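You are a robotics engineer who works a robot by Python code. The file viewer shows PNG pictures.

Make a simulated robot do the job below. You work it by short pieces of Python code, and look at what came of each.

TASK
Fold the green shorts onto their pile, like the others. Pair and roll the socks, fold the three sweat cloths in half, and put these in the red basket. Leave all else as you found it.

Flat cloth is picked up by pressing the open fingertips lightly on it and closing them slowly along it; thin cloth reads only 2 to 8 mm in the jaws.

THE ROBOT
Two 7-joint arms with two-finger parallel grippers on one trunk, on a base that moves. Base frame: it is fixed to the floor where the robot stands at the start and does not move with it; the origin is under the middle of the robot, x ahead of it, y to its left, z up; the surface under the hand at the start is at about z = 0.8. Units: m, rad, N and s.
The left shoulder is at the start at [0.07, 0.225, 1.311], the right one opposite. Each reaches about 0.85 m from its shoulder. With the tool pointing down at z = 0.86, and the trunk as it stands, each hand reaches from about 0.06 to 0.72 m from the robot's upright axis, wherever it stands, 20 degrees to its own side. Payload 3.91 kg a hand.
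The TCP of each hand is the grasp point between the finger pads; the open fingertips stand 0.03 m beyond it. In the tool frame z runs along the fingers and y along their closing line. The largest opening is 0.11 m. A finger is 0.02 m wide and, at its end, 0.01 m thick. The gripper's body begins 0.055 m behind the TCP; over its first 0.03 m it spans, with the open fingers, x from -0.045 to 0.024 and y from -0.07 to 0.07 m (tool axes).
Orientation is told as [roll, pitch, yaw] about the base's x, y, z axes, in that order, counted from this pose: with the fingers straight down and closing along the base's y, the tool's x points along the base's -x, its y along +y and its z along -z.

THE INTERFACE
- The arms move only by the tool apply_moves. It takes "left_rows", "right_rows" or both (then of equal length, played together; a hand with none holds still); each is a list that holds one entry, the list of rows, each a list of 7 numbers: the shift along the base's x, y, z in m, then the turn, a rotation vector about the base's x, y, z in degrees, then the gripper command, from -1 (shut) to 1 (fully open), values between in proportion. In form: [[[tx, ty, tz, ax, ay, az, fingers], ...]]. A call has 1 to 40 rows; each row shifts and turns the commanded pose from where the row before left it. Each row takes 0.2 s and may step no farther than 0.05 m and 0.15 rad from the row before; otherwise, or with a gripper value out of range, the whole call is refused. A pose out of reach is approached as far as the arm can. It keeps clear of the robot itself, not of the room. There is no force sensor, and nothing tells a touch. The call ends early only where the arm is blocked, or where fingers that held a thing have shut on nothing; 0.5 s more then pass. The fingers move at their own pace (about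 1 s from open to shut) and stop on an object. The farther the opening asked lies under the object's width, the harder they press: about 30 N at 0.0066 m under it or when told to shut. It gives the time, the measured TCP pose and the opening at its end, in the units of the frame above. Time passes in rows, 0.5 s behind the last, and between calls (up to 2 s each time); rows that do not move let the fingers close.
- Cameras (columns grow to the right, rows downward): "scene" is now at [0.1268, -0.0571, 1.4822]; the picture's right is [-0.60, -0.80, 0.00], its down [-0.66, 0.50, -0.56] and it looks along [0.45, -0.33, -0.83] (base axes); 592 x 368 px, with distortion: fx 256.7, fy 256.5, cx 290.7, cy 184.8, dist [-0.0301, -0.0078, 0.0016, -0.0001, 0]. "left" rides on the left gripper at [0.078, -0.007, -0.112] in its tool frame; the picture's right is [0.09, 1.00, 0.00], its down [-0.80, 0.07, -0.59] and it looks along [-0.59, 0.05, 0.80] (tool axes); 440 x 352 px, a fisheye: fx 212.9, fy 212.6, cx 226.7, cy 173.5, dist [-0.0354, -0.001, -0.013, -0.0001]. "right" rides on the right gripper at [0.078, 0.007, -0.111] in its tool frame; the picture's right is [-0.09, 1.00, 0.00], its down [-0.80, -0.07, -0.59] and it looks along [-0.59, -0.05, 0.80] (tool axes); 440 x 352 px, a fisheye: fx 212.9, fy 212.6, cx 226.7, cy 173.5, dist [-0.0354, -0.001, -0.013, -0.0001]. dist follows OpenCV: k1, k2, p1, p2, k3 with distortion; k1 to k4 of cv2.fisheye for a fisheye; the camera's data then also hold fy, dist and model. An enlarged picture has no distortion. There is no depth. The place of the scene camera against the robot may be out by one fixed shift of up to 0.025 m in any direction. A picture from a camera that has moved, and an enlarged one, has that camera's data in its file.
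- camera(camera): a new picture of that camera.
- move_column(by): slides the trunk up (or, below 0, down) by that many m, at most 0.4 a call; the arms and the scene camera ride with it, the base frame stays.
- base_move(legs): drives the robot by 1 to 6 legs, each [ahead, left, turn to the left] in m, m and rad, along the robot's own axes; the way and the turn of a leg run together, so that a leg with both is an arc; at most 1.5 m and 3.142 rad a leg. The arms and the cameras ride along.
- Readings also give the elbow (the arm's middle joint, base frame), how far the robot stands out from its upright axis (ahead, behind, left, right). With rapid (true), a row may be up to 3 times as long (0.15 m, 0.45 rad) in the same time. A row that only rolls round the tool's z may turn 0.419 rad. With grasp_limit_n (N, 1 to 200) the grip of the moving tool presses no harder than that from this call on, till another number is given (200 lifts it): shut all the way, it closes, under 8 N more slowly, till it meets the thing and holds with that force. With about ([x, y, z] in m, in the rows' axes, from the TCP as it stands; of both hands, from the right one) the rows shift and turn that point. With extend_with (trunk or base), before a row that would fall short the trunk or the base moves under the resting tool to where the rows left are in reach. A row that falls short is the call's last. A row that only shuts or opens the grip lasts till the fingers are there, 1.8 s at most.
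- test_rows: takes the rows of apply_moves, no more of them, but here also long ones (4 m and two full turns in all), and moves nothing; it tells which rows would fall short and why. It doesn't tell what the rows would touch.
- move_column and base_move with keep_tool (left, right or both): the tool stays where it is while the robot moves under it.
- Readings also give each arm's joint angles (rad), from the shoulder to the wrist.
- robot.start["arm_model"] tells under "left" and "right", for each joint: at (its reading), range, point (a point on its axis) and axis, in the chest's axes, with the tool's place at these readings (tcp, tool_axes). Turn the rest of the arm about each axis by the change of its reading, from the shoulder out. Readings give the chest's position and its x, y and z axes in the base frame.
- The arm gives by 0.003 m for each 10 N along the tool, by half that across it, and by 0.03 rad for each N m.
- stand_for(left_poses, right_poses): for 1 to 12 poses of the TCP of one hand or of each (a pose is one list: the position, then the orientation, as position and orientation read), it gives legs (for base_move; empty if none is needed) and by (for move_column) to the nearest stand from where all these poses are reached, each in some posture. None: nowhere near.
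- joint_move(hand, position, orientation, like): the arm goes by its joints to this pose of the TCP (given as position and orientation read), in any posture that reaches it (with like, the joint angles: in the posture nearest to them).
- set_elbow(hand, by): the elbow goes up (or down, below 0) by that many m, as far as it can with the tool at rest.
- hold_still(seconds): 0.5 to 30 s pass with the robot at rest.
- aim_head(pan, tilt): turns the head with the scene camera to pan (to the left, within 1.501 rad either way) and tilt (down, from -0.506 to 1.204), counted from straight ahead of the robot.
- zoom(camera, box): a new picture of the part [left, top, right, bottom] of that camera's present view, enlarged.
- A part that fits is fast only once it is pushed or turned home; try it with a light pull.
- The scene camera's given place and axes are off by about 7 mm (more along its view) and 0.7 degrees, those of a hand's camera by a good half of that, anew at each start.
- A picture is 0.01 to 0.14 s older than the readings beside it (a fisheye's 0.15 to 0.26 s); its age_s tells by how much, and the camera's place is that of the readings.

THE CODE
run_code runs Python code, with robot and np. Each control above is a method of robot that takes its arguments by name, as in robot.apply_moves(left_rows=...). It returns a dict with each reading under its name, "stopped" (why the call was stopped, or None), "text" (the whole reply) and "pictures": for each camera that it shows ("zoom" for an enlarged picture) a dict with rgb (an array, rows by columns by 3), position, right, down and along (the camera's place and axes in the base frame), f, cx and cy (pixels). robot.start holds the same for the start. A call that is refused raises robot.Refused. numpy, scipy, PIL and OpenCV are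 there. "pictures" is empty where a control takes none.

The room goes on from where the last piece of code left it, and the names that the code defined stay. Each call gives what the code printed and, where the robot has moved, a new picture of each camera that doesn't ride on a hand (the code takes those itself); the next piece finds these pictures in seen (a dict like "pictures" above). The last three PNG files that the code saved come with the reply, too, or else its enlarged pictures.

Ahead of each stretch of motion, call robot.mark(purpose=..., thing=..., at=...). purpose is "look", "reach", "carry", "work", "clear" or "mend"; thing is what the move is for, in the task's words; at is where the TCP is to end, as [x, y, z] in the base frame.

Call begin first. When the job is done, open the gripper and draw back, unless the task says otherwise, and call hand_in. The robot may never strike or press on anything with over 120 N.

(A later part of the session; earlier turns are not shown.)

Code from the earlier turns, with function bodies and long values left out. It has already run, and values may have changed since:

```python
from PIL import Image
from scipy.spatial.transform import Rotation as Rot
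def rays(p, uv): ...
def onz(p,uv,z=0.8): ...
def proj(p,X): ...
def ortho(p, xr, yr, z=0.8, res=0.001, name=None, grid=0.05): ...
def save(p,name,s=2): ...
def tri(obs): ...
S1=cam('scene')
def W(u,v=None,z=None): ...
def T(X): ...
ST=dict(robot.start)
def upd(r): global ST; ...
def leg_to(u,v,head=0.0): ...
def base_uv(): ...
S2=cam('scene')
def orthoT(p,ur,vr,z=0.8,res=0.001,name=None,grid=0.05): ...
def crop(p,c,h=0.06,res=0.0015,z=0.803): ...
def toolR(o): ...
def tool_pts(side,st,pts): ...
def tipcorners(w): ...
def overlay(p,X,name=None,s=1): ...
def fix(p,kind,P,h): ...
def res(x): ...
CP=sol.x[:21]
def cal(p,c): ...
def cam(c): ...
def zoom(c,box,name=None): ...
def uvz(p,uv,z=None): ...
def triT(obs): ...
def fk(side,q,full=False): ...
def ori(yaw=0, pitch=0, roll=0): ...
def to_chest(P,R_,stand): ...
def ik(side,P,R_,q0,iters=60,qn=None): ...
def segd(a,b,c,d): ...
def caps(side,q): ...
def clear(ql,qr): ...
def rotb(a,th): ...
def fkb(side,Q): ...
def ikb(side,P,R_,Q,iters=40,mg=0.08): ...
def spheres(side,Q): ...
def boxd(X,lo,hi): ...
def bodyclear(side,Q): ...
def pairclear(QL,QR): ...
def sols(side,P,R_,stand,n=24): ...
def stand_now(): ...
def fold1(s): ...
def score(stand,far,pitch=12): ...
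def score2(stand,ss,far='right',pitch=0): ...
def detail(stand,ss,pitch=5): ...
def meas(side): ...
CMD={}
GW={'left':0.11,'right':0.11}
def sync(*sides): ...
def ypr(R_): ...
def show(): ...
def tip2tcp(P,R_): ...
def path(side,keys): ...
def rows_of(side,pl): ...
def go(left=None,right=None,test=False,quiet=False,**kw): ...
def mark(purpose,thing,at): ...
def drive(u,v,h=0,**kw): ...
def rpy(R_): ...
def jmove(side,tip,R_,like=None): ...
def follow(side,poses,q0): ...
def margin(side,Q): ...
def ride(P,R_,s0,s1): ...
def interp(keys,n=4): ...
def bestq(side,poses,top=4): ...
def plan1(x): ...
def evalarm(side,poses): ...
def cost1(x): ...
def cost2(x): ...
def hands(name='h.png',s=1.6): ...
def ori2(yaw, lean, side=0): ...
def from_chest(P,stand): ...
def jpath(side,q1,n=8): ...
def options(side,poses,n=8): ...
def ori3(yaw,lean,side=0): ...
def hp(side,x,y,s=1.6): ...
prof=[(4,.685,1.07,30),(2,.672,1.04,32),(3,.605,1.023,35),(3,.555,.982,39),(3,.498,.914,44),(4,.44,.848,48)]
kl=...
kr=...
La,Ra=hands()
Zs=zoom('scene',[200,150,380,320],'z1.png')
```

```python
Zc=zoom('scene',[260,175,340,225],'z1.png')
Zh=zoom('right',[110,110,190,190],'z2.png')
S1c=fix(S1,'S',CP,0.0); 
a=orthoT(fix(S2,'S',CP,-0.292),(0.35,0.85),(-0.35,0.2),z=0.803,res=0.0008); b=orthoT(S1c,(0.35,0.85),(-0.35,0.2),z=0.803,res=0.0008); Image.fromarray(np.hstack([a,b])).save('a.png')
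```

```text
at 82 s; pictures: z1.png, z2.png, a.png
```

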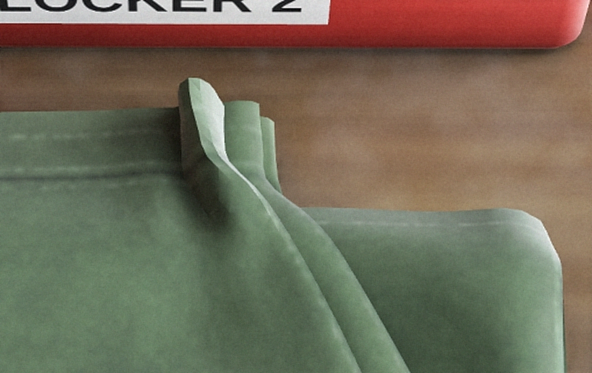

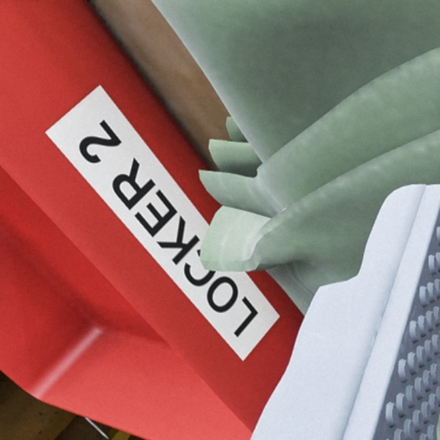

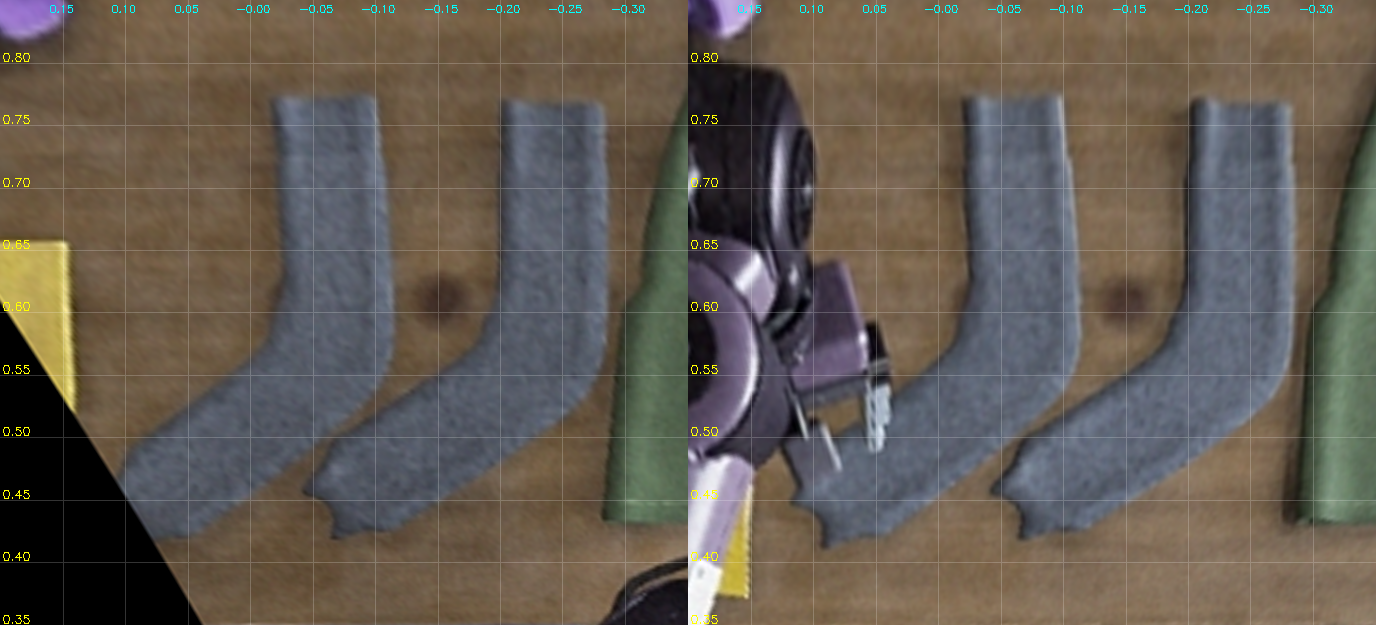

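```python
def axR(axis,ang):
    """tool z along axis (table frame); ang=0: camera side (tool x) up; ang turns about +v-ward world axis"""
    z=np.array(axis,float); z/=np.linalg.norm(z); x=np.array([0,0,1.])-z*z[2]; x/=np.linalg.norm(x)
    R_=np.stack([x,np.cross(z,x),z],1); a=z if z[1]>0 else -z
    return Rot.from_rotvec(a*np.radians(ang)).as_matrix()@R_
sS=(0.12,-0.06,0,1.365)
qout=np.array([1.0,0.9,-1.5,1.8,-0.5,-0.4,0.5])
for side,ax,tip in(('right',(0,1,0),(0.52,-0.05,1.15)),('left',(0,-1,0),(0.52,-0.05,1.15))):
    for ang in(0,180):
        R_=axR(ax,ang); print(side,ang); options(side,[(np.array(tip),R_,sS)]*2)
```

```text
right 0
0 right err 0.000 margin 0.08 body 0.121 [1.66, 0.87, -2.48, 1.96, 0.66, 0.59, -1.85] [1.66, 0.87, -2.48, 1.96, 0.66, 0.59, -1.85]
1 right err 0.000 margin 0.36 body 0.129 [1.48, 0.99, -2.21, 1.98, 0.42, 0.64, -1.96] [1.48, 0.99, -2.21, 1.98, 0.42, 0.64, -1.96]
2 right err 0.000 margin 0.52 body 0.133 [1.26, 1.06, -1.92, 1.99, 0.21, 0.66, -2.05] [1.26, 1.06, -1.92, 1.99, 0.21, 0.66, -2.05]
3 right err 0.000 margin 0.52 body 0.134 [1.01, 1.08, -1.59, 1.99, 0.02, 0.66, -2.14] [1.01, 1.08, -1.59, 1.99, 0.02, 0.66, -2.14]
4 right err 0.000 margin 0.52 body 0.134 [0.78, 1.07, -1.3, 1.99, -0.16, 0.66, -2.22] [0.78, 1.07, -1.3, 1.99, -0.16, 0.66, -2.22]
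5 right err 0.000 margin 0.53 body 0.131 [0.58, 1.02, -1.04, 1.98, -0.33, 0.65, -2.3] [0.58, 1.02, -1.04, 1.98, -0.33, 0.65, -2.3]
6 right err 0.000 margin 0.55 body 0.120 [0.31, 0.86, -0.64, 1.96, -0.68, 0.59, -2.45] [0.31, 0.86, -0.64, 1.96, -0.68, 0.59, -2.45]
7 right err 0.000 margin 0.42 body 0.104 [0.18, 0.67, -0.38, 1.93, -0.98, 0.5, -2.58] [0.18, 0.67, -0.38, 1.93, -0.98, 0.5, -2.58]
8 right err 0.000 margin 0.20 body 0.083 [0.12, 0.45, -0.17, 1.89, -1.26, 0.38, -2.68] [0.12, 0.45, -0.17, 1.89, -1.26, 0.38, -2.68]
right 180
0 right err 0.000 margin 0.08 body 0.121 [1.66, 0.87, -2.49, 1.96, 0.66, 0.59, 1.29] [1.66, 0.87, -2.49, 1.96, 0.66, 0.59, 1.29]
1 right err 0.000 margin 0.33 body 0.129 [1.5, 0.99, -2.23, 1.98, 0.44, 0.63, 1.19] [1.5, 0.99, -2.23, 1.98, 0.44, 0.63, 1.19]
2 right err 0.000 margin 0.52 body 0.133 [1.26, 1.06, -1.91, 1.99, 0.21, 0.66, 1.09] [1.26, 1.06, -1.91, 1.99, 0.21, 0.66, 1.09]
3 right err 0.000 margin 0.52 body 0.134 [1.04, 1.08, -1.63, 1.99, 0.04, 0.66, 1.01] [1.04, 1.08, -1.63, 1.99, 0.04, 0.66, 1.01]
4 right err 0.000 margin 0.52 body 0.134 [0.84, 1.08, -1.38, 1.99, -0.11, 0.66, 0.94] [0.84, 1.08, -1.38, 1.99, -0.11, 0.66, 0.94]
5 right err 0.000 margin 0.53 body 0.132 [0.62, 1.04, -1.1, 1.99, -0.29, 0.65, 0.86] [0.62, 1.04, -1.1, 1.99, -0.29, 0.65, 0.86]
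6 right err 0.000 margin 0.54 body 0.127 [0.44, 0.96, -0.85, 1.98, -0.48, 0.63, 0.77] [0.44, 0.96, -0.85, 1.98, -0.48, 0.63, 0.77]
7 right err 0.000 margin 0.56 body 0.118 [0.27, 0.83, -0.58, 1.96, -0.74, 0.58, 0.66] [0.27, 0.83, -0.58, 1.96, -0.74, 0.58, 0.66]
8 right err 0.000 margin 0.46 body 0.102 [0.17, 0.65, -0.36, 1.93, -1.01, 0.49, 0.55] [0.17, 0.65, -0.36, 1.93, -1.01, 0.49, 0.55]
9 right err 0.000 margin 0.17 body 0.080 [0.12, 0.42, -0.15, 1.88, -1.29, 0.36, 0.45] [0.12, 0.42, -0.15, 1.88, -1.29, 0.36, 0.45]
left 0
0 left err 0.000 margin 0.08 body 0.132 [1.67, 0.95, -2.49, 1.97, 0.62, 0.65, -1.87] [1.67, 0.95, -2.49, 1.97, 0.62, 0.65, -1.87]
1 left err 0.000 margin 0.34 body 0.139 [1.5, 1.05, -2.23, 1.98, 0.4, 0.69, -1.96] [1.5, 1.05, -2.23, 1.98, 0.4, 0.69, -1.96]
2 left err 0.000 margin 0.52 body 0.143 [1.21, 1.13, -1.85, 1.99, 0.15, 0.71, -2.08] [1.21, 1.13, -1.85, 1.99, 0.15, 0.71, -2.08]
3 left err 0.000 margin 0.52 body 0.144 [0.98, 1.14, -1.56, 1.99, -0.01, 0.71, -2.15] [0.98, 1.14, -1.56, 1.99, -0.01, 0.71, -2.15]
4 left err 0.000 margin 0.52 body 0.143 [0.77, 1.12, -1.29, 1.99, -0.16, 0.71, -2.22] [0.77, 1.12, -1.29, 1.99, -0.16, 0.71, -2.22]
5 left err 0.000 margin 0.53 body 0.140 [0.55, 1.07, -1.0, 1.99, -0.35, 0.7, -2.3] [0.55, 1.07, -1.0, 1.99, -0.35, 0.7, -2.3]
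6 left err 0.000 margin 0.55 body 0.131 [0.3, 0.93, -0.63, 1.97, -0.66, 0.65, -2.44] [0.3, 0.93, -0.63, 1.97, -0.66, 0.65, -2.44]
7 left err 0.000 margin 0.42 body 0.114 [0.16, 0.72, -0.34, 1.93, -0.99, 0.55, -2.58] [0.16, 0.72, -0.34, 1.93, -0.99, 0.55, -2.58]
8 left err 0.000 margin 0.17 body 0.092 [0.11, 0.48, -0.12, 1.88, -1.3, 0.41, -2.69] [0.11, 0.48, -0.12, 1.88, -1.3, 0.41, -2.69]
left 180
0 left err 0.000 margin 0.08 body 0.132 [1.67, 0.95, -2.49, 1.97, 0.62, 0.65, 1.27] [1.67, 0.95, -2.49, 1.97, 0.62, 0.65, 1.27]
1 left err 0.000 margin 0.36 body 0.139 [1.48, 1.06, -2.2, 1.99, 0.38, 0.69, 1.17] [1.48, 1.06, -2.2, 1.99, 0.38, 0.69, 1.17]
2 left err 0.000 margin 0.52 body 0.143 [1.23, 1.12, -1.87, 1.99, 0.17, 0.71, 1.07] [1.23, 1.12, -1.87, 1.99, 0.17, 0.71, 1.07]
3 left err 0.000 margin 0.52 body 0.144 [0.99, 1.14, -1.57, 2.0, -0.0, 0.71, 0.99] [0.99, 1.14, -1.57, 2.0, -0.0, 0.71, 0.99]
4 left err 0.000 margin 0.52 body 0.143 [0.79, 1.13, -1.32, 1.99, -0.14, 0.71, 0.93] [0.79, 1.13, -1.32, 1.99, -0.14, 0.71, 0.93]
5 left err 0.000 margin 0.52 body 0.141 [0.58, 1.09, -1.04, 1.99, -0.32, 0.7, 0.85] [0.58, 1.09, -1.04, 1.99, -0.32, 0.7, 0.85]
6 left err 0.000 margin 0.54 body 0.135 [0.37, 0.99, -0.75, 1.98, -0.54, 0.67, 0.75] [0.37, 0.99, -0.75, 1.98, -0.54, 0.67, 0.75]
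7 left err 0.000 margin 0.56 body 0.123 [0.21, 0.83, -0.47, 1.95, -0.83, 0.6, 0.63] [0.21, 0.83, -0.47, 1.95, -0.83, 0.6, 0.63]
8 left err 0.000 margin 0.39 body 0.109 [0.14, 0.65, -0.28, 1.92, -1.08, 0.52, 0.53] [0.14, 0.65, -0.28, 1.92, -1.08, 0.52, 0.53]
9 left err 0.000 margin 0.11 body 0.088 [0.11, 0.44, -0.09, 1.88, -1.35, 0.39, 0.44] [0.11, 0.44, -0.09, 1.88, -1.35, 0.39, 0.44]
at 82 s; pictures: none, as the robot has not moved
```

```python
def oriy(yaw,pitch=0): return ori(yaw,pitch)
def check(plans,stand_old=None,verbose=False):
    out={}
    for side,K in plans.items():
        P,R_=meas(side); P=P+.03*R_[:,2]; P,R_=ride(P,R_,stand_now(),K[0][2]); P[2]+=K[0][2][3]-stand_now()[3]
        QQ,em=follow(side,interp([(P,R_,K[0][2])]+K,5),ST[side+'_joint angles']); out[side]=QQ[:,0]
        print('  ',side,'err %.3f margin %.2f body %.3f'%(em[0],margin(side,QQ[3:]).min(),bodyclear(side,QQ[:,0]).min()),QQ[-1,0].round(2),end='')
        if verbose: print(); print(QQ[::5,0].round(2))
    if len(out)==2:
        n=min(len(out['left']),len(out['right'])); print(' pair %.3f'%np.diag(pairclear(out['left'][:n],out['right'][:n])).min(),end='')
    print(); return out
for st in((0.1,-0.09,0),(0.15,-0.09,0),(0.15,-0.05,0),(0.15,-0.13,15),(0.18,-0.18,25),(0.13,-0.2,25)):
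    st=(*st,1.365); print(st)
    check({'left':[([.467,-.097,.86],ori(-146,8),st),([.467,-.097,.8],ori(-146,8),st),([.465,-.02,.92],ori(-145,8),st),([.461,.063,.8],ori(-143,8),st)],
           'right':[([.728,-.24,.86],ori(90,10),st),([.728,-.24,.8],ori(90,10),st),([.73,-.15,.92],ori(90,10),st),([.732,-.062,.81],ori(93,10),st)]})
```

```text
(0.1, -0.09, 0, 1.365)
   left err 0.000 margin 0.14 body 0.058 [ 1.03  0.68 -1.79  1.58 -1.02 -0.28 -0.09]   right err 0.050 margin 0.03 body -0.007 [ 1.09 -0.35 -2.54  0.07 -0.64  0.79  1.06] pair 0.114
(0.15, -0.09, 0, 1.365)
   left err 0.000 margin 0.13 body 0.060 [ 0.98  0.75 -1.8   1.73 -0.99 -0.38 -0.05]   right err 0.006 margin 0.03 body -0.004 [ 1.13 -0.33 -2.54  0.22 -0.66  0.68  1.06] pair 0.135
(0.15, -0.05, 0, 1.365)
   left err 0.000 margin 0.09 body 0.048 [ 0.96  0.64 -1.78  1.7  -1.03 -0.41  0.03]   right err 0.000 margin 0.13 body 0.002 [ 1.12 -0.27 -2.38  0.19 -0.79  0.63  0.84] pair 0.135
(0.15, -0.13, 15, 1.365)
   left err 0.000 margin 0.09 body 0.042 [ 1.04  0.53 -1.81  1.54 -1.07 -0.3  -0.22]   right err 0.000 margin 0.23 body 0.043 [ 1.08  0.11 -1.58  0.54 -1.02 -0.04  0.59] pair 0.138
(0.18, -0.18, 25, 1.365)
   left err 0.000 margin 0.08 body 0.042 [ 1.07  0.48 -1.84  1.5  -1.09 -0.27 -0.37]   right err 0.000 margin 0.27 body 0.046 [ 1.03  0.38 -1.54  0.93 -0.99 -0.17  0.83] pair 0.138
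(0.13, -0.2, 25, 1.365)
   left err 0.000 margin 0.10 body 0.037 [ 1.12  0.38 -1.84  1.29 -1.1  -0.16 -0.45]   right err 0.000 margin 0.25 body 0.042 [ 1.1   0.1  -1.58  0.39 -1.01  0.02  0.64] pair 0.138
at 82 s; pictures: none, as the robot has not moved
```

```python
mark('reach','socks',[0.467,-0.097,0.9])
drive(0.17,-0.13,17)
S=cam('scene'); Zs=zoom('scene',[190,130,420,320],'z1.png'); orthoT(Zs,(0.35,0.85),(-0.35,0.2),z=0.803,res=0.0008,name='a.png')
```

```text
left tcp [0.4312 0.1012 0.9559] tip [0.4471 0.099  0.9305] ypr [-71.9  15.5  28.6] w 0.0505 err [0. 0. 0.] q [0.79, 1.31, -1.9, 2.4, 0.1, -0.86, 0.17]
right tcp [ 0.5116 -0.1908  0.9547] tip [ 0.5241 -0.181   0.9293] ypr [102.3  15.2 -28.5] w 0.0495 err [0. 0. 0.] q [0.72, 1.21, -1.81, 2.38, 0.09, -0.96, 0.18]
stand [ 0.186 -0.135 15.383  1.365] t 88.0
at 88 s; pictures: scene, z1.png, a.png
```

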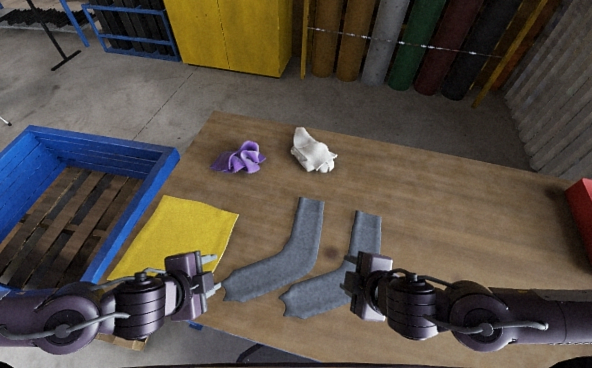

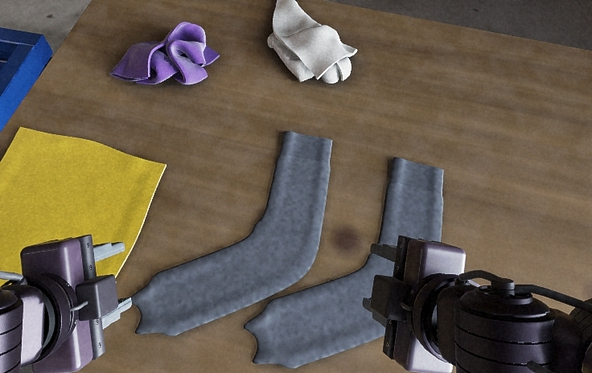

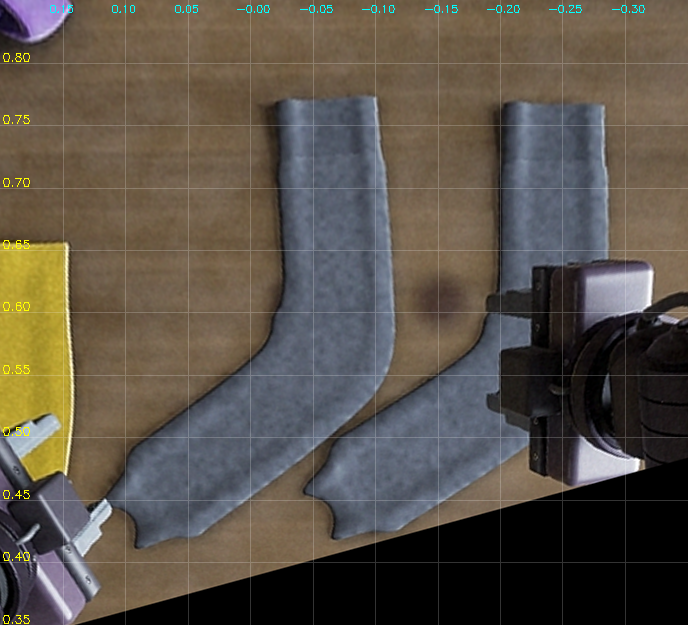

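```python
fd=np.array([0.57,-0.82,0]); toe2=np.array([0.442,-0.062,0])
gT=toe2+0.042*fd; gC=np.array([0.732,-0.242,0])
RL_=ori(-145,8); RR_=ori(90,10)
mark('reach','socks',gC+[0,0,0.83])
kl=[(9,gT+[0,0,0.84],RL_,0.045),(4,gT+[0,0,0.8005],None,None)]
kr=[(9,gC+[0,0,0.84],RR_,0.045),(4,gC+[0,0,0.8005],None,None)]
go(left=kl,right=kr)
La,Ra=hands()
```

```text
left_rows 13 max step 0.036 m 0.162 rad
Traceback (most recent call last):
  File "code51", line 8, in <module>
    go(left=kl,right=kr)
    ~~^^^^^^^^^^^^^^^^^^
  File "code20", line 41, in go
    r=upd(robot.apply_moves(**rw,**kw))
          ~~~~~~~~~~~~~~~~~^^^^^^^^^^^
Refused: row 1 steps farther than a row can; nothing moved
at 88 s; pictures: scene
```

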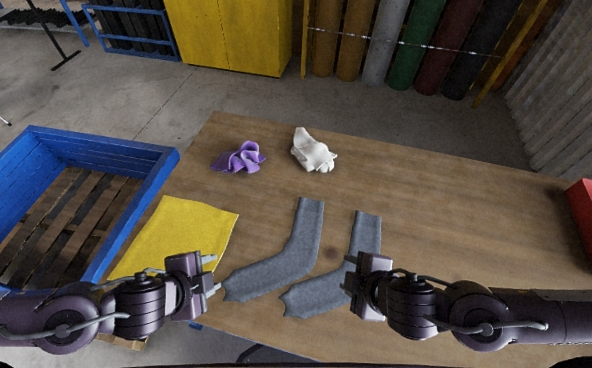

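```python
kl=[(11,gT+[0,0,0.84],RL_,0.045),(4,gT+[0,0,0.8005],None,None)]
kr=[(11,gC+[0,0,0.84],RR_,0.045),(4,gC+[0,0,0.8005],None,None)]
go(left=kl,right=kr)
La,Ra=hands()
```

```text
left tcp [ 0.4698 -0.0936  0.8328] tip [ 0.4665 -0.096   0.8031] ypr [-145.     7.7    0.1] w 0.0442 err [0.0004 0.0004 0.0026] q [0.95, 0.15, -1.8, 1.47, -1.17, -0.45, 0.04]
right tcp [ 0.7325 -0.2465  0.8334] tip [ 0.7327 -0.2413  0.8039] ypr [90.  10.1 -0.4] w 0.0446 err [0.0005 0.0007 0.0034] q [0.96, 0.75, -1.52, 1.22, -0.94, -0.14, 0.63]
stand [ 0.186 -0.135 15.383  1.366] t 92.0
at 92 s; pictures: scene, h.png
```

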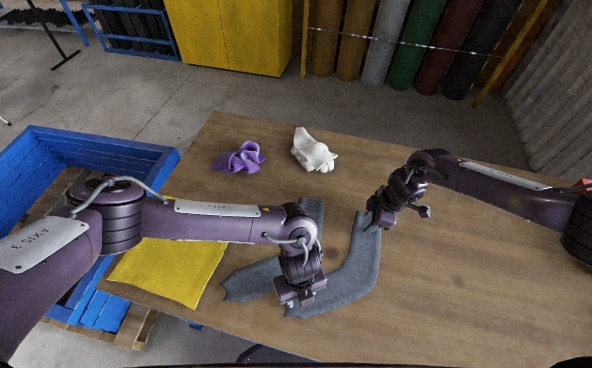

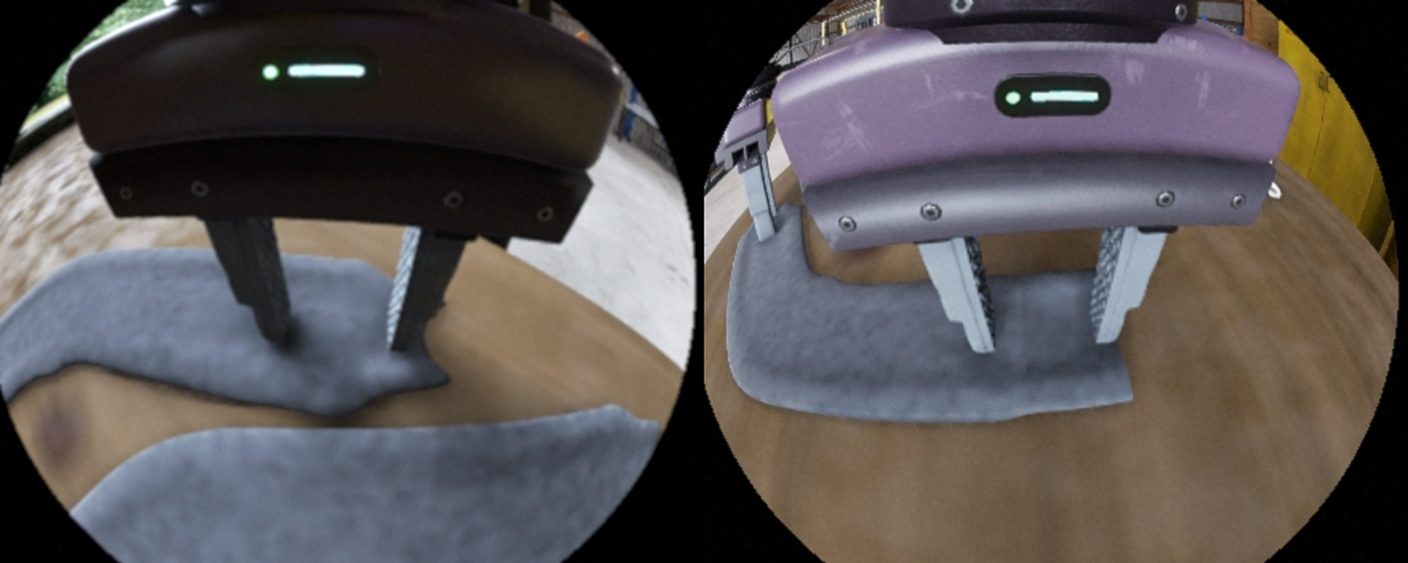

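```python
def tipc(side): P,R_=CMD[side]; return P+0.03*R_[:,2]
def pinch_keys(side,shift,n=5):
    p=tipc(side); w=GW[side]; s=np.array(shift,float)
    return [(1,p+0.03*s,None,w-(w-0.016)/n),(n-1,p+0.8*s,None,0.016),(1,p+s,None,0),(1,None,None,0)]
mark('reach','socks',gC+[-0.017,0,0.83])
go(left=pinch_keys('left',0.017*fd),right=pinch_keys('right',[-0.017,0,0]))
pT=tipc('left'); pC=tipc('right')
mark('carry','socks',pC+[-0.035,0.09,0.13])
go(left=[(3,pT+[-0.005,0.003,0.05],None,None),(4,pT+[-0.04,0.08,0.10],ori(-143.5,8),None)],right=[(3,pC+[-0.005,0.003,0.05],None,None),(4,pC+[-0.035,0.095,0.10],ori(92,10),None)])
La,Ra=hands(); S=cam('scene'); Zs=zoom('scene',[190,150,420,340],'z1.png')
```

```text
left tcp [ 0.4791 -0.1077  0.8329] tip [ 0.4758 -0.1101  0.8032] ypr [-145.4    7.9    0.3] w 0.0033 err [0.     0.0003 0.0027] q [0.95, 0.1, -1.79, 1.41, -1.17, -0.43, 0.03]
right tcp [ 0.7173 -0.2458  0.8335] tip [ 0.7175 -0.2406  0.804 ] ypr [89.7 10.1 -0.3] w 0.005 err [0.0023 0.0014 0.0035] q [0.95, 0.78, -1.52, 1.29, -0.94, -0.17, 0.66]
stand [ 0.186 -0.135 15.383  1.366] t 94.4
left tcp [ 0.4389 -0.0254  0.9298] tip [ 0.4356 -0.0279  0.9001] ypr [-143.4    7.8    0. ] w 0.0033 err [-0.0001  0.0025 -0.0004] q [1.25, 0.41, -1.88, 1.97, -1.23, -0.32, 0.33]
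right tcp [ 0.6795 -0.1504  0.9303] tip [ 0.6793 -0.1452  0.9008] ypr [92.  10.1  0.2] w 0.0046 err [-0.0006  0.0018  0.0003] q [1.09, 0.72, -1.47, 1.58, -1.18, -0.27, 0.99]
stand [ 0.186 -0.135 15.383  1.365] t 97.0
at 97 s; pictures: scene, h.png, z1.png
```

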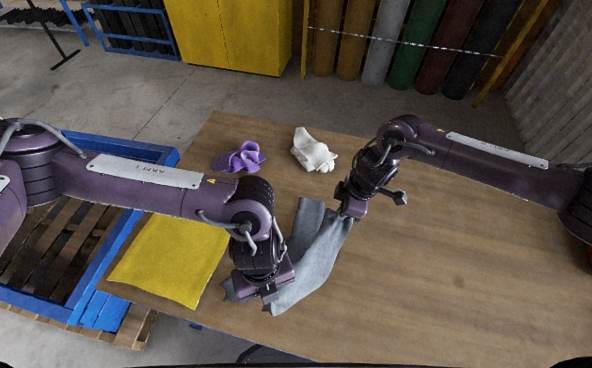

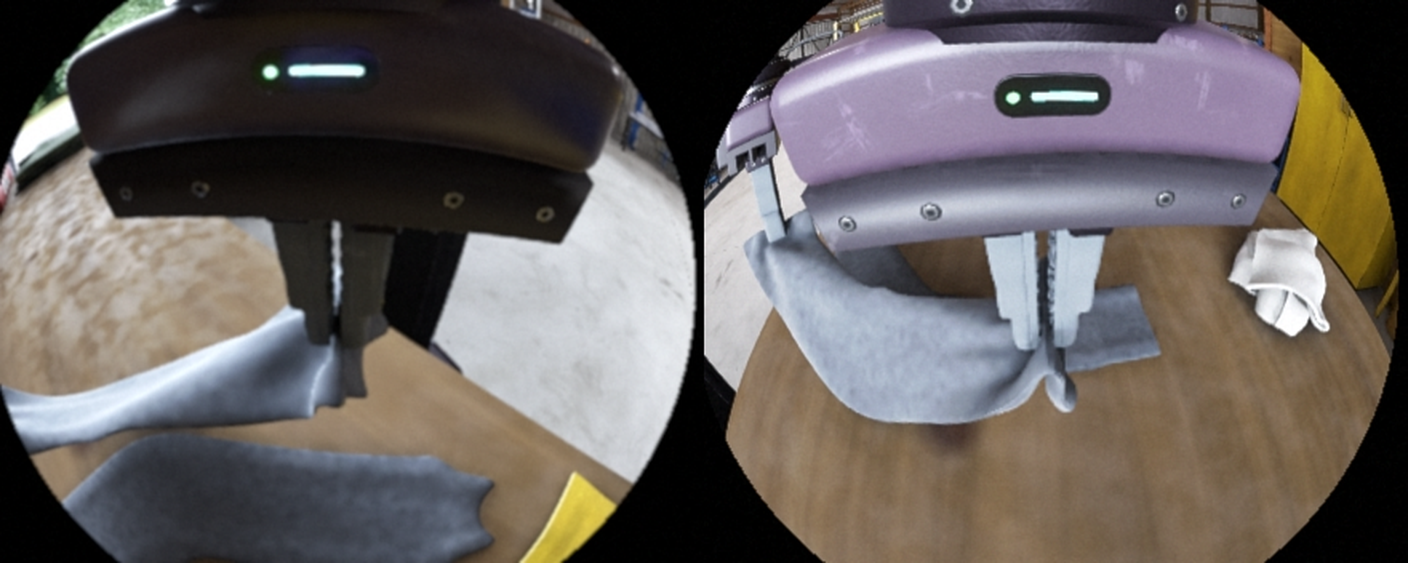

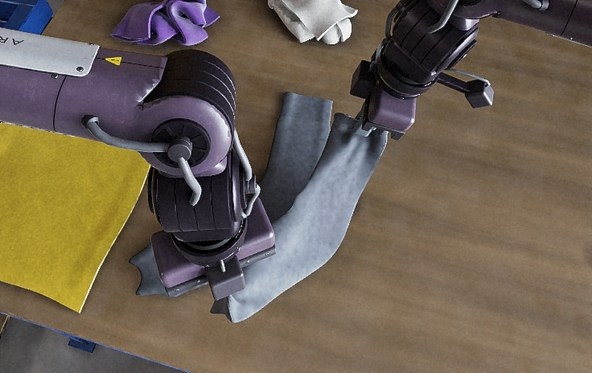

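```python
qT=pT+[-0.008,0.165,0]; qC=pC+[0.001,0.178,0]; qT[2]=qC[2]=0.806
fd1=np.array([0.61,-0.79,0])
mark('carry','socks',qC+[0,0,0.03])
go(left=[(3,qT+[-0.016,-0.03,0.055],None,None),(4,qT,ori(-142,8),None)],right=[(3,qC+[-0.016,-0.03,0.055],None,None),(4,qC,ori(93,10),None)],quiet=True)
mark('clear','socks',qC+[0.01,-0.04,0.12])
go(left=[(1,qT-0.001*fd1,None,0.016),(4,qT-0.019*fd1,None,0.05),(1,qT-0.02*fd1,None,None)],right=[(1,qC+[0.001,0,0],None,0.016),(4,qC+[0.018,0,0],None,0.048),(1,qC+[0.019,0,0.002],None,None),(5,qC+[0.0,-0.05,0.09],ori(92,20),None)])
La,Ra=hands(); S=cam('scene'); Zs=zoom('scene',[190,150,420,340],'z1.png')
```

```text
left tcp [0.4587 0.0755 0.8349] tip [0.4554 0.0728 0.8052] ypr [-142.     8.     0.1] w 0.0502 err [-0.0001  0.0025 -0.0008] q [1.14, 0.62, -1.99, 1.73, -0.96, -0.3, -0.13]
right tcp [ 0.7156 -0.1231  0.9253] tip [ 0.7152 -0.1128  0.8971] ypr [92.1 20.   0. ] w 0.0479 err [-0.0007  0.0012  0.0011] q [1.06, 0.69, -1.44, 1.44, -1.04, -0.13, 0.84]
stand [ 0.186 -0.135 15.383  1.365] t 101.4
at 101 s; pictures: scene, h.png, z1.png
```

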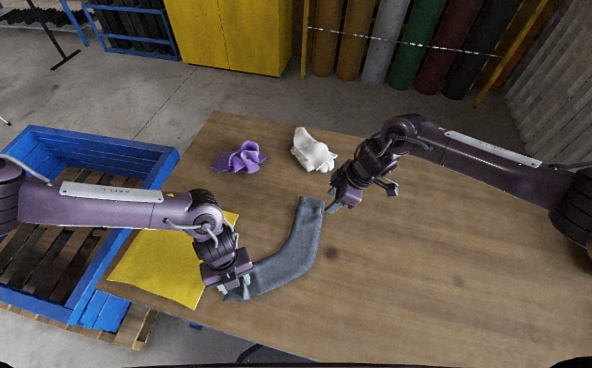

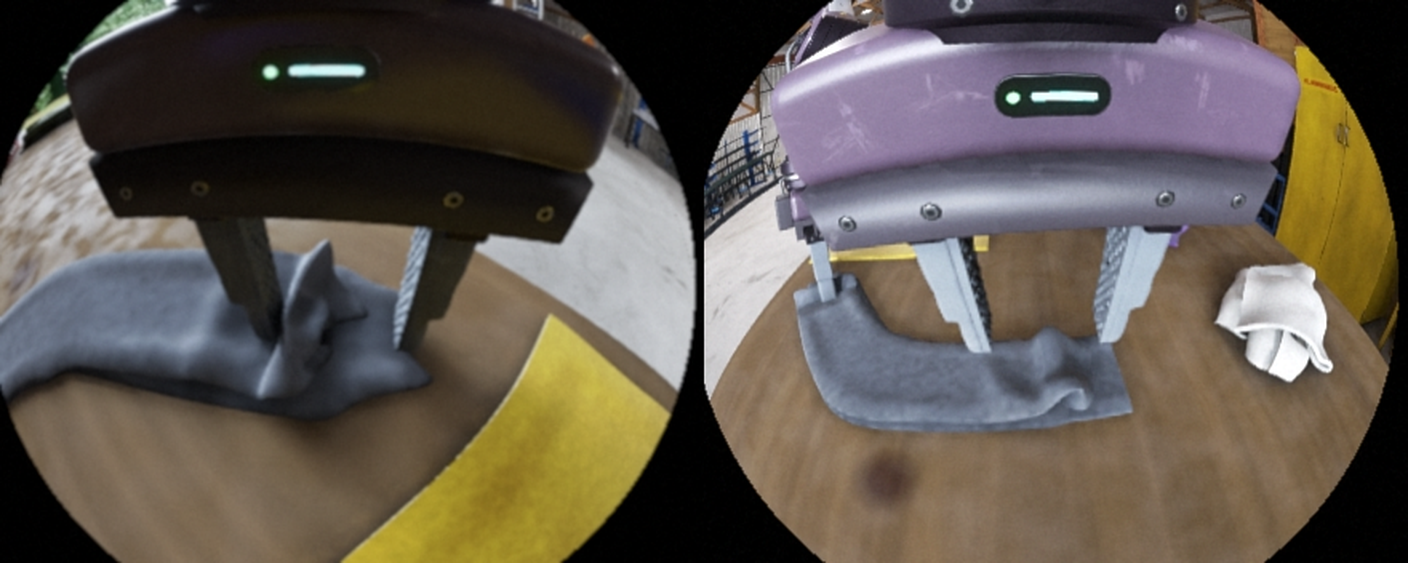

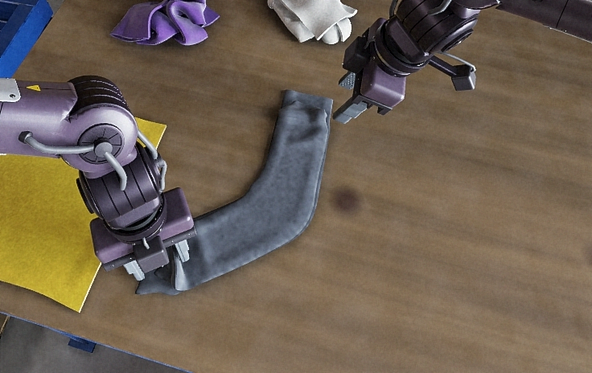

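```python
mark('reach','socks',tipc('left')+[0.01,-0.014,0.025])
p=tipc('left'); p[2]=0.8012
go(left=[(2,p,None,None),(1,p+0.001*fd1,None,0.043),(4,p+0.014*fd1,None,0.018),(1,p+0.017*fd1,None,0),(1,None,None,0)])
La,Ra=hands('h0.png')
def HR(): return Rot.from_euler('z',stand_now()[2],degrees=True).as_matrix()
def rel(x,y,z):
    u,v,h,_=stand_now(); return HR()@np.array([x,y,0])+[u,v,z]
def unrel(P):
    u,v,h,_=stand_now(); return HR().T@(np.array(P)-[u,v,0])
kl=[(4,tipc('left')+[0.01,-0.005,0.07],ori(-132,8),None),(12,rel(0.43,0.03,1.17),HR()@ori3(-90,45,-8),None)]
kr=[(8,rel(0.48,-0.16,1.02),HR()@ori(90,55),None),(8,rel(0.43,-0.11,1.13),HR()@axR((0,1,0),0),None)]
print(ypr(axR((0,1,0),0)),ypr(ori(90,89.9)))
go(left=kl,right=kr,test=True)
```

```text
left tcp [0.4696 0.062  0.8338] tip [0.4664 0.0593 0.8041] ypr [-142.2    8.     0.4] w 0.0069 err [0.0005 0.0024 0.0029] q [1.15, 0.56, -1.99, 1.69, -0.96, -0.29, -0.11]
right tcp [ 0.7159 -0.1222  0.9251] tip [ 0.7154 -0.112   0.8969] ypr [92.1 19.9  0.1] w 0.0479 err [-0.0005  0.0021  0.0009] q [1.06, 0.69, -1.44, 1.43, -1.04, -0.13, 0.84]
stand [ 0.186 -0.135 15.383  1.365] t 104.0
solution.py:74: UserWarning: Gimbal lock detected. Setting third angle to zero since it is not possible to uniquely determine all angles.
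[-90. -90.   0.] [90.  89.9  0. ]
left_rows 16 max step 0.032 m 0.104 rad
right_rows 16 max step 0.020 m 0.393 rad
right hand would fall short: row 16 (row 16: joint 5, 7 at its end (1 is at the shoulder); short by 0.017 m and 0.314 rad; another posture of the arm reaches the last pose; with extend_with the robot looks for a place from which the rows are in reach)
at 104 s; pictures: scene, h0.png
```

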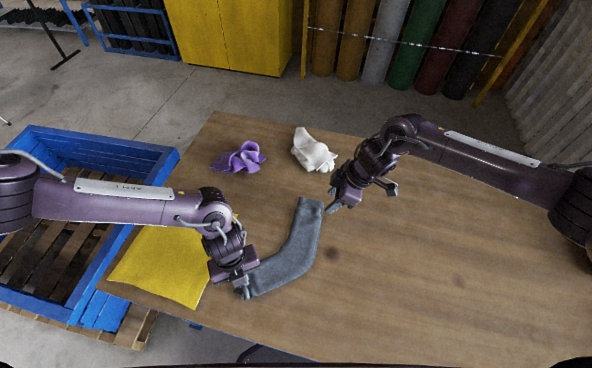

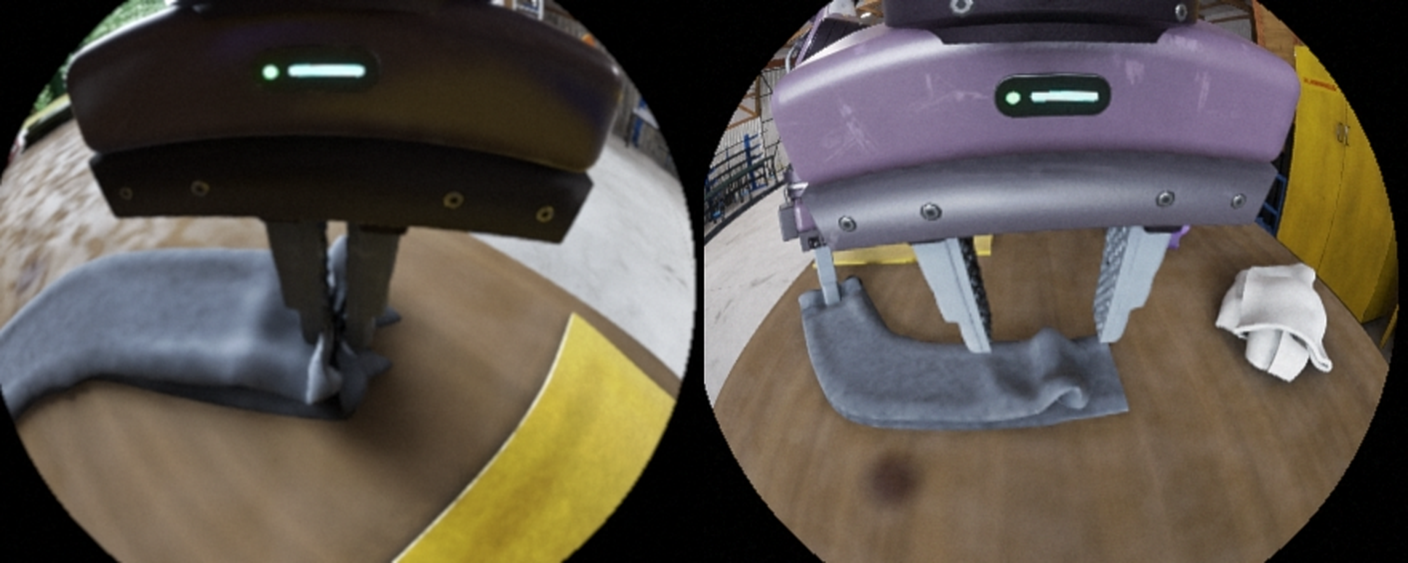

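```python
def spin(R_,deg): return R_@Rot.from_euler('z',deg,degrees=True).as_matrix()
AX=HR()@np.array([0,1,0.])
kl=[(5,tipc('left')+[0.01,-0.005,0.07],ori(-132,8),None),(17,rel(0.43,0.03,1.17),HR()@ori3(-90,45,-8),None),(2,None,None,None)]
kr=[(6,rel(0.52,-0.15,0.96),spin(HR()@ori(80,38),-42),None),(6,rel(0.49,-0.17,1.03),spin(HR()@ori(84,56),-88),None),(6,rel(0.46,-0.14,1.10),spin(HR()@ori(88,74),-134),None),(6,rel(0.435,-0.085,1.14),axR(AX,0),0.045)]
if go(left=kl,right=kr,test=True):
    mark('work','socks',rel(0.41,0.03,1.19))
    go(left=kl,right=kr)
    La,Ra=hands(); S=cam('scene'); Zs=zoom('scene',[200,130,380,300],'z1.png')
```

```text
left_rows 24 max step 0.025 m 0.074 rad
right_rows 24 max step 0.013 m 0.151 rad
every row is in reach
right_rows 24 max step 0.013 m 0.151 rad
left tcp [0.5727 0.0071 1.1902] tip [0.5941 0.0088 1.1692] ypr [-80.4   5.3  45.3] w 0.0059 err [ 0.0013  0.0009 -0.0008] q [2.2, 0.31, -1.94, 2.41, -1.27, -0.48, 2.03]
right tcp [ 0.6365 -0.1296  1.1408] tip [ 0.6284 -0.1007  1.1408] ypr [-141.3  -89.9  -66.9] w 0.0449 err [0.0004 0.0011 0.0008] q [1.02, 1.21, -1.57, 1.84, -0.01, 0.94, -2.12]
stand [ 0.186 -0.135 15.383  1.365] t 109.3
at 110 s; pictures: scene, h.png, z1.png
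```

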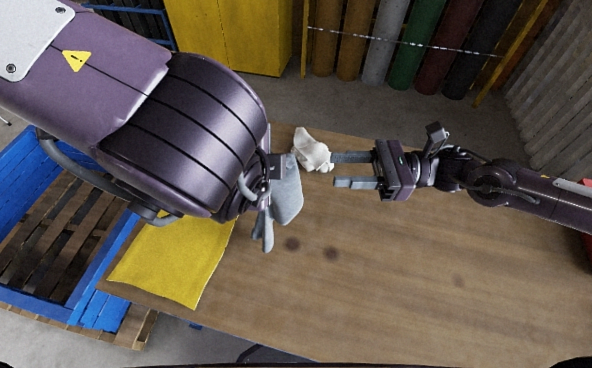

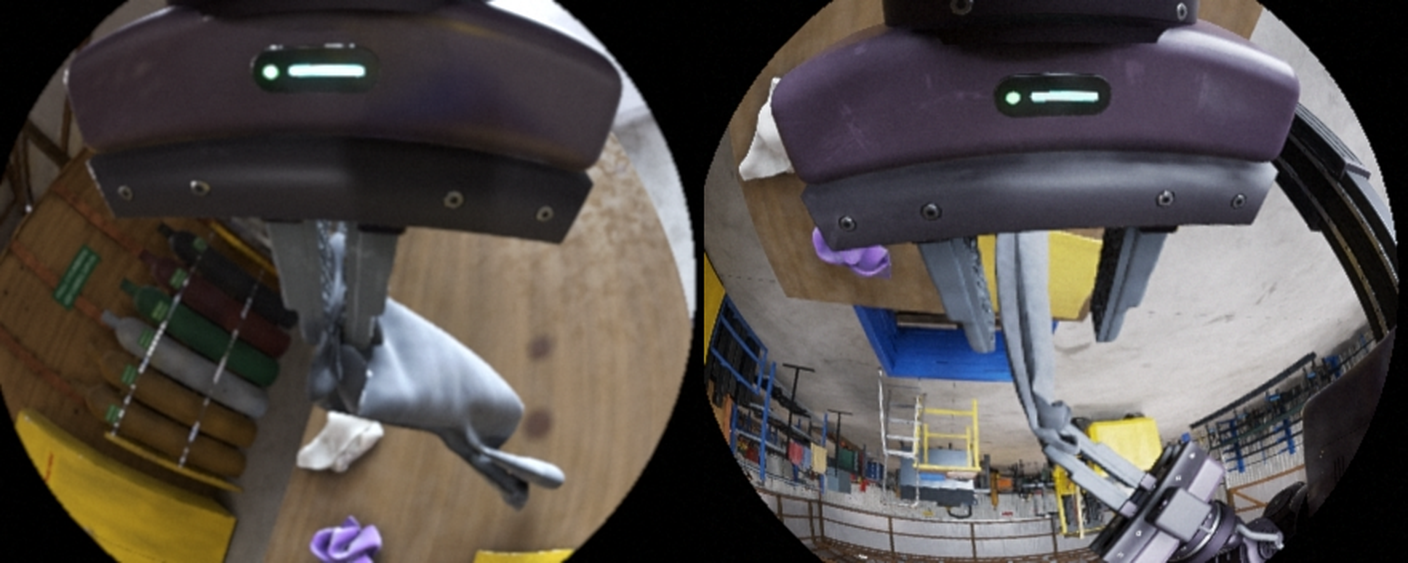

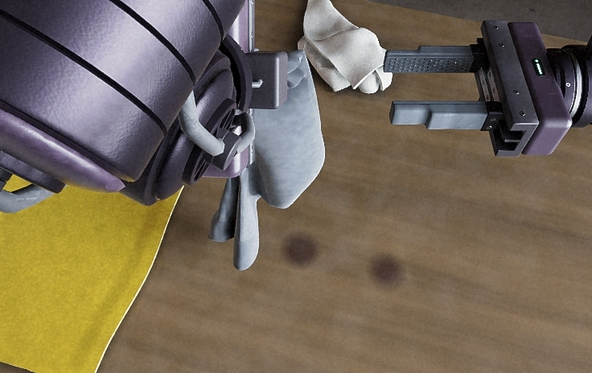

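```python
Zr=zoom('right',[160,40,290,215],'z1.png'); Zl=zoom('left',[70,20,260,190],'z2.png')
Zs=zoom('scene',[240,135,340,260],'z3.png')
```

```text
at 112 s; pictures: z1.png, z2.png, z3.png
```

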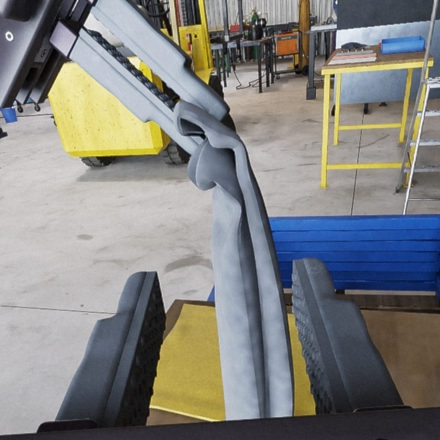

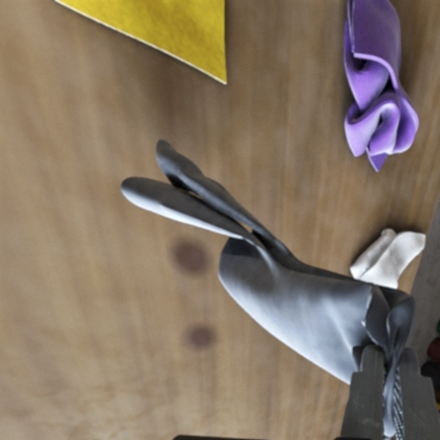

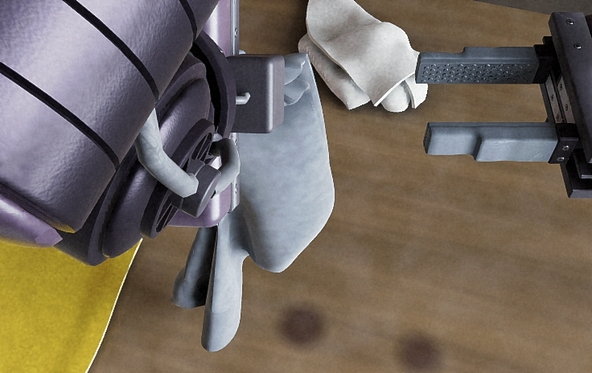

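```python
def onx(p,uv,x):
    r_=T(rays(p,uv)); o=T(p['position']); ro=r_@HR(); oo=unrel(o); t=(x-oo[0])/ro[:,0]; return oo+ro*t[:,None]
def ony(p,uv,y):
    r_=T(rays(p,uv)); o=T(p['position']); ro=r_@HR(); oo=unrel(o); t=(y-oo[1])/ro[:,1]; return oo+ro*t[:,None]
print('right edge',onx(Zs,[(306,55),(320,110),(334,200),(282,270)],0.44))
for y in(-0.01,0.03): print(y,ony(Zr,[(246,150),(262,210),(283,300),(293,400),(222,160),(245,220),(255,300),(213,230),(220,330),(200,188),(230,120)],y).round(3))
print('left cam',onx(Zl,[(372,285),(290,258),(350,383),(220,275)],0.435))
```

```text
right edge [[ 0.44   -0.0139  1.1767]
 [ 0.44   -0.0238  1.1261]
 [ 0.44   -0.0381  1.0188]
 [ 0.44    0.0009  0.9035]]
-0.01 [[ 0.449 -0.01   1.17 ]
 [ 0.455 -0.01   1.142]
 [ 0.464 -0.01   1.091]
 [ 0.469 -0.01   1.016]
 [ 0.438 -0.01   1.167]
 [ 0.446 -0.01   1.138]
 [ 0.449 -0.01   1.093]
 [ 0.43  -0.01   1.135]
 [ 0.428 -0.01   1.075]
 [ 0.427 -0.01   1.155]
 [ 0.443 -0.01   1.183]]
0.03 [[0.45  0.03  1.161]
 [0.457 0.03  1.128]
 [0.468 0.03  1.067]
 [0.474 0.03  0.978]
 [0.437 0.03  1.157]
 [0.447 0.03  1.123]
 [0.45  0.03  1.069]
 [0.428 0.03  1.119]
 [0.425 0.03  1.048]
 [0.423 0.03  1.143]
 [0.443 0.03  1.176]]
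left cam [[ 0.435   0.0649  1.1508]
 [ 0.435   0.0545  1.0686]
 [ 0.435  -0.015   1.1318]
 [ 0.435  -0.0132  0.8937]]
at 112 s; pictures: none, as the robot has not moved
```

```python
mark('reach','socks',rel(0.442,0.017,1.137))
kr=[(3,rel(0.442,-0.035,1.137),None,0.054),(5,rel(0.442,0.047,1.137),None,None)]
go(right=kr)
Zr=zoom('right',[160,40,290,215],'z1.png')
go(right=[(1,None,None,0)])
Zr=zoom('right',[160,40,290,215],'z2.png'); Zl=zoom('left',[70,20,260,190],'z3.png')
```

```text
left tcp [0.5725 0.0078 1.1901] tip [0.5939 0.0094 1.1691] ypr [-80.4   5.3  45.3] w 0.0059 err [ 0.0011  0.0016 -0.0009] q [2.2, 0.31, -1.94, 2.41, -1.27, -0.48, 2.03]
right tcp [ 0.6084 -0.0001  1.1376] tip [0.6003 0.0287 1.1376] ypr [ 37.6 -89.8 112. ] w 0.0541 err [0.0006 0.0014 0.0006] q [1.01, 0.9, -1.55, 1.83, -0.02, 0.65, -2.13]
stand [ 0.186 -0.135 15.383  1.365] t 114.3
left tcp [0.5728 0.0081 1.19  ] tip [0.5941 0.0097 1.169 ] ypr [-80.4   5.4  45.3] w 0.0059 err [ 0.0014  0.0018 -0.001 ] q [2.2, 0.31, -1.94, 2.41, -1.27, -0.48, 2.03]
right tcp [ 0.6081 -0.0005  1.138 ] tip [0.6001 0.0284 1.1381] ypr [ 89.6 -89.8 164.1] w 0.0046 err [0.0003 0.001  0.001 ] q [1.01, 0.9, -1.55, 1.83, -0.02, 0.65, -2.13]
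stand [ 0.186 -0.135 15.383  1.365] t 119.5
at 120 s; pictures: scene, z1.png, z2.png, z3.png
```

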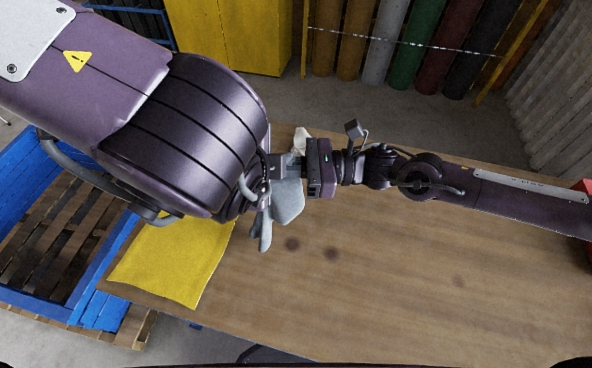

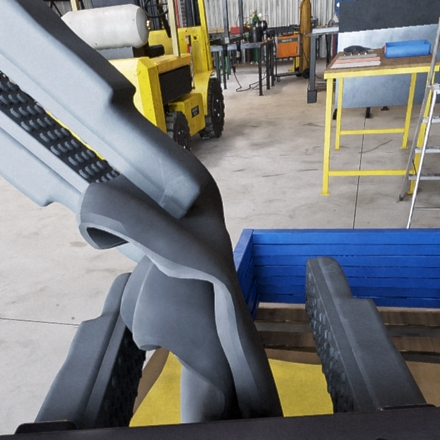

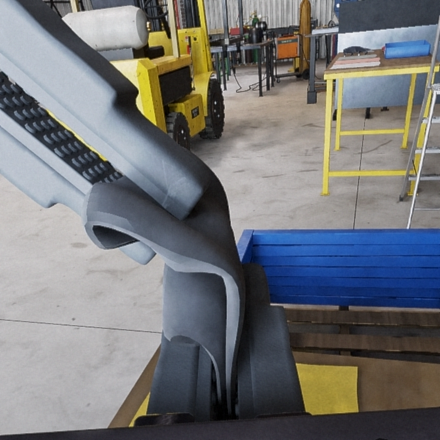

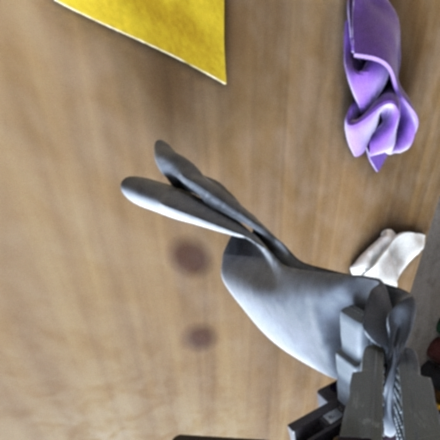

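```python
mark('clear','socks',rel(0.38,0.16,1.2))
RB0=CMD['left'][1]
go(left=[(2,rel(0.428,0.03,1.173),None,0.025),(3,rel(0.40,0.04,1.205),None,0.035),(4,rel(0.40,0.13,1.2),HR()@ori3(-90,42,-32),None)],quiet=True)
pA=tipc('right')
mark('work','socks',pA)
Rh=axR(-AX,150)
kl=[(7,rel(0.43,0.17,1.17),axR(-AX,150),None),(11,rel(0.44,0.18,1.15),axR(-AX,65),None)]
kr=[(9,pA,axR(AX,80),None),(9,pA,axR(AX,160),None)]
if go(left=kl,right=kr,test=True):
    go(left=kl,right=kr)
    La,Ra=hands(); Zs=zoom('scene',[220,120,360,270],'z1.png'); save(La,'l.png')
```

```text
Traceback (most recent call last):
  File "code60", line 4, in <module>
    go(left=[(2,rel(0.428,0.03,1.173),None,0.025),(3,rel(0.40,0.04,1.205),None,0.035),(4,rel(0.40,0.13,1.2),HR()@ori3(-90,42,-32),None)],quiet=True)
    ~~^^^^^^^^^^^^^^^^^^^^^^^^^^^^^^^^^^^^^^^^^^^^^^^^^^^^^^^^^^^^^^^^^^^^^^^^^^^^^^^^^^^^^^^^^^^^^^^^^^^^^^^^^^^^^^^^^^^^^^^^^^^^^^^^^^^^^^^^^^^^^^
  File "code20", line 39, in go
    if 'would fall short' in t and not kw.pop('force',False): raise RuntimeError(t)
                                                              ^^^^^^^^^^^^^^^^^^^^^
RuntimeError: left hand would fall short: row 6, 7, 8, 9 (row 6: joint 4, 5 at its end (1 is at the shoulder); short by 0.014 m and 0.105 rad; the last pose is in reach with the trunk moved by -0.15 m; with extend_with the robot looks for a place from which the rows are in reach)
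at 120 s; pictures: scene
```

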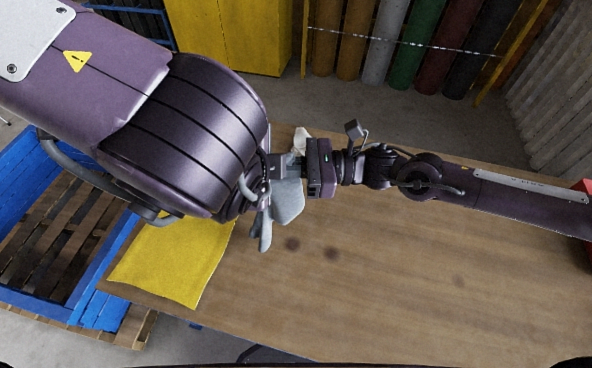

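```python
pA=tipc('right')
kl=[(2,rel(0.428,0.03,1.174),None,0.025),(2,rel(0.424,0.045,1.185),HR()@ori3(-90,43,-16),0.035),(5,rel(0.435,0.12,1.185),HR()@ori3(-90,40,-50),None),(5,rel(0.44,0.17,1.165),axR(-AX,145),None),(14,rel(0.442,0.18,1.145),axR(-AX,35),None)]
kr=[(9,None,None,None),(10,pA,axR(AX,80),None),(9,pA,axR(AX,155),None)]
if go(left=kl,right=kr,test=True):
    mark('work','socks',pA)
    go(left=kl,right=kr)
    La,Ra=hands(); Zs=zoom('scene',[220,120,360,270],'z1.png'); save(La,'l.png')
```

```text
left_rows 28 max step 0.021 m 0.141 rad
right_rows 28 max step 0.000 m 0.145 rad
every row is in reach
left tcp [0.557  0.1855 1.1445] tip [0.5648 0.1565 1.1447] ypr [-164.4  -55.1   90.6] w 0.0347 err [ 0.0005  0.001  -0.0005] q [0.55, 1.27, -0.91, 1.69, -0.49, 1.18, -1.8]
right tcp [ 0.6081 -0.0002  1.1376] tip [0.6003 0.0287 1.1375] ypr [-165.1   64.9  -89.7] w 0.0046 err [0.0003 0.0013 0.0006] q [0.67, 0.84, -1.07, 1.82, -0.4, 0.61, 0.37]
stand [ 0.186 -0.135 15.383  1.365] t 127.1
at 128 s; pictures: scene, h.png, z1.png, l.png
```

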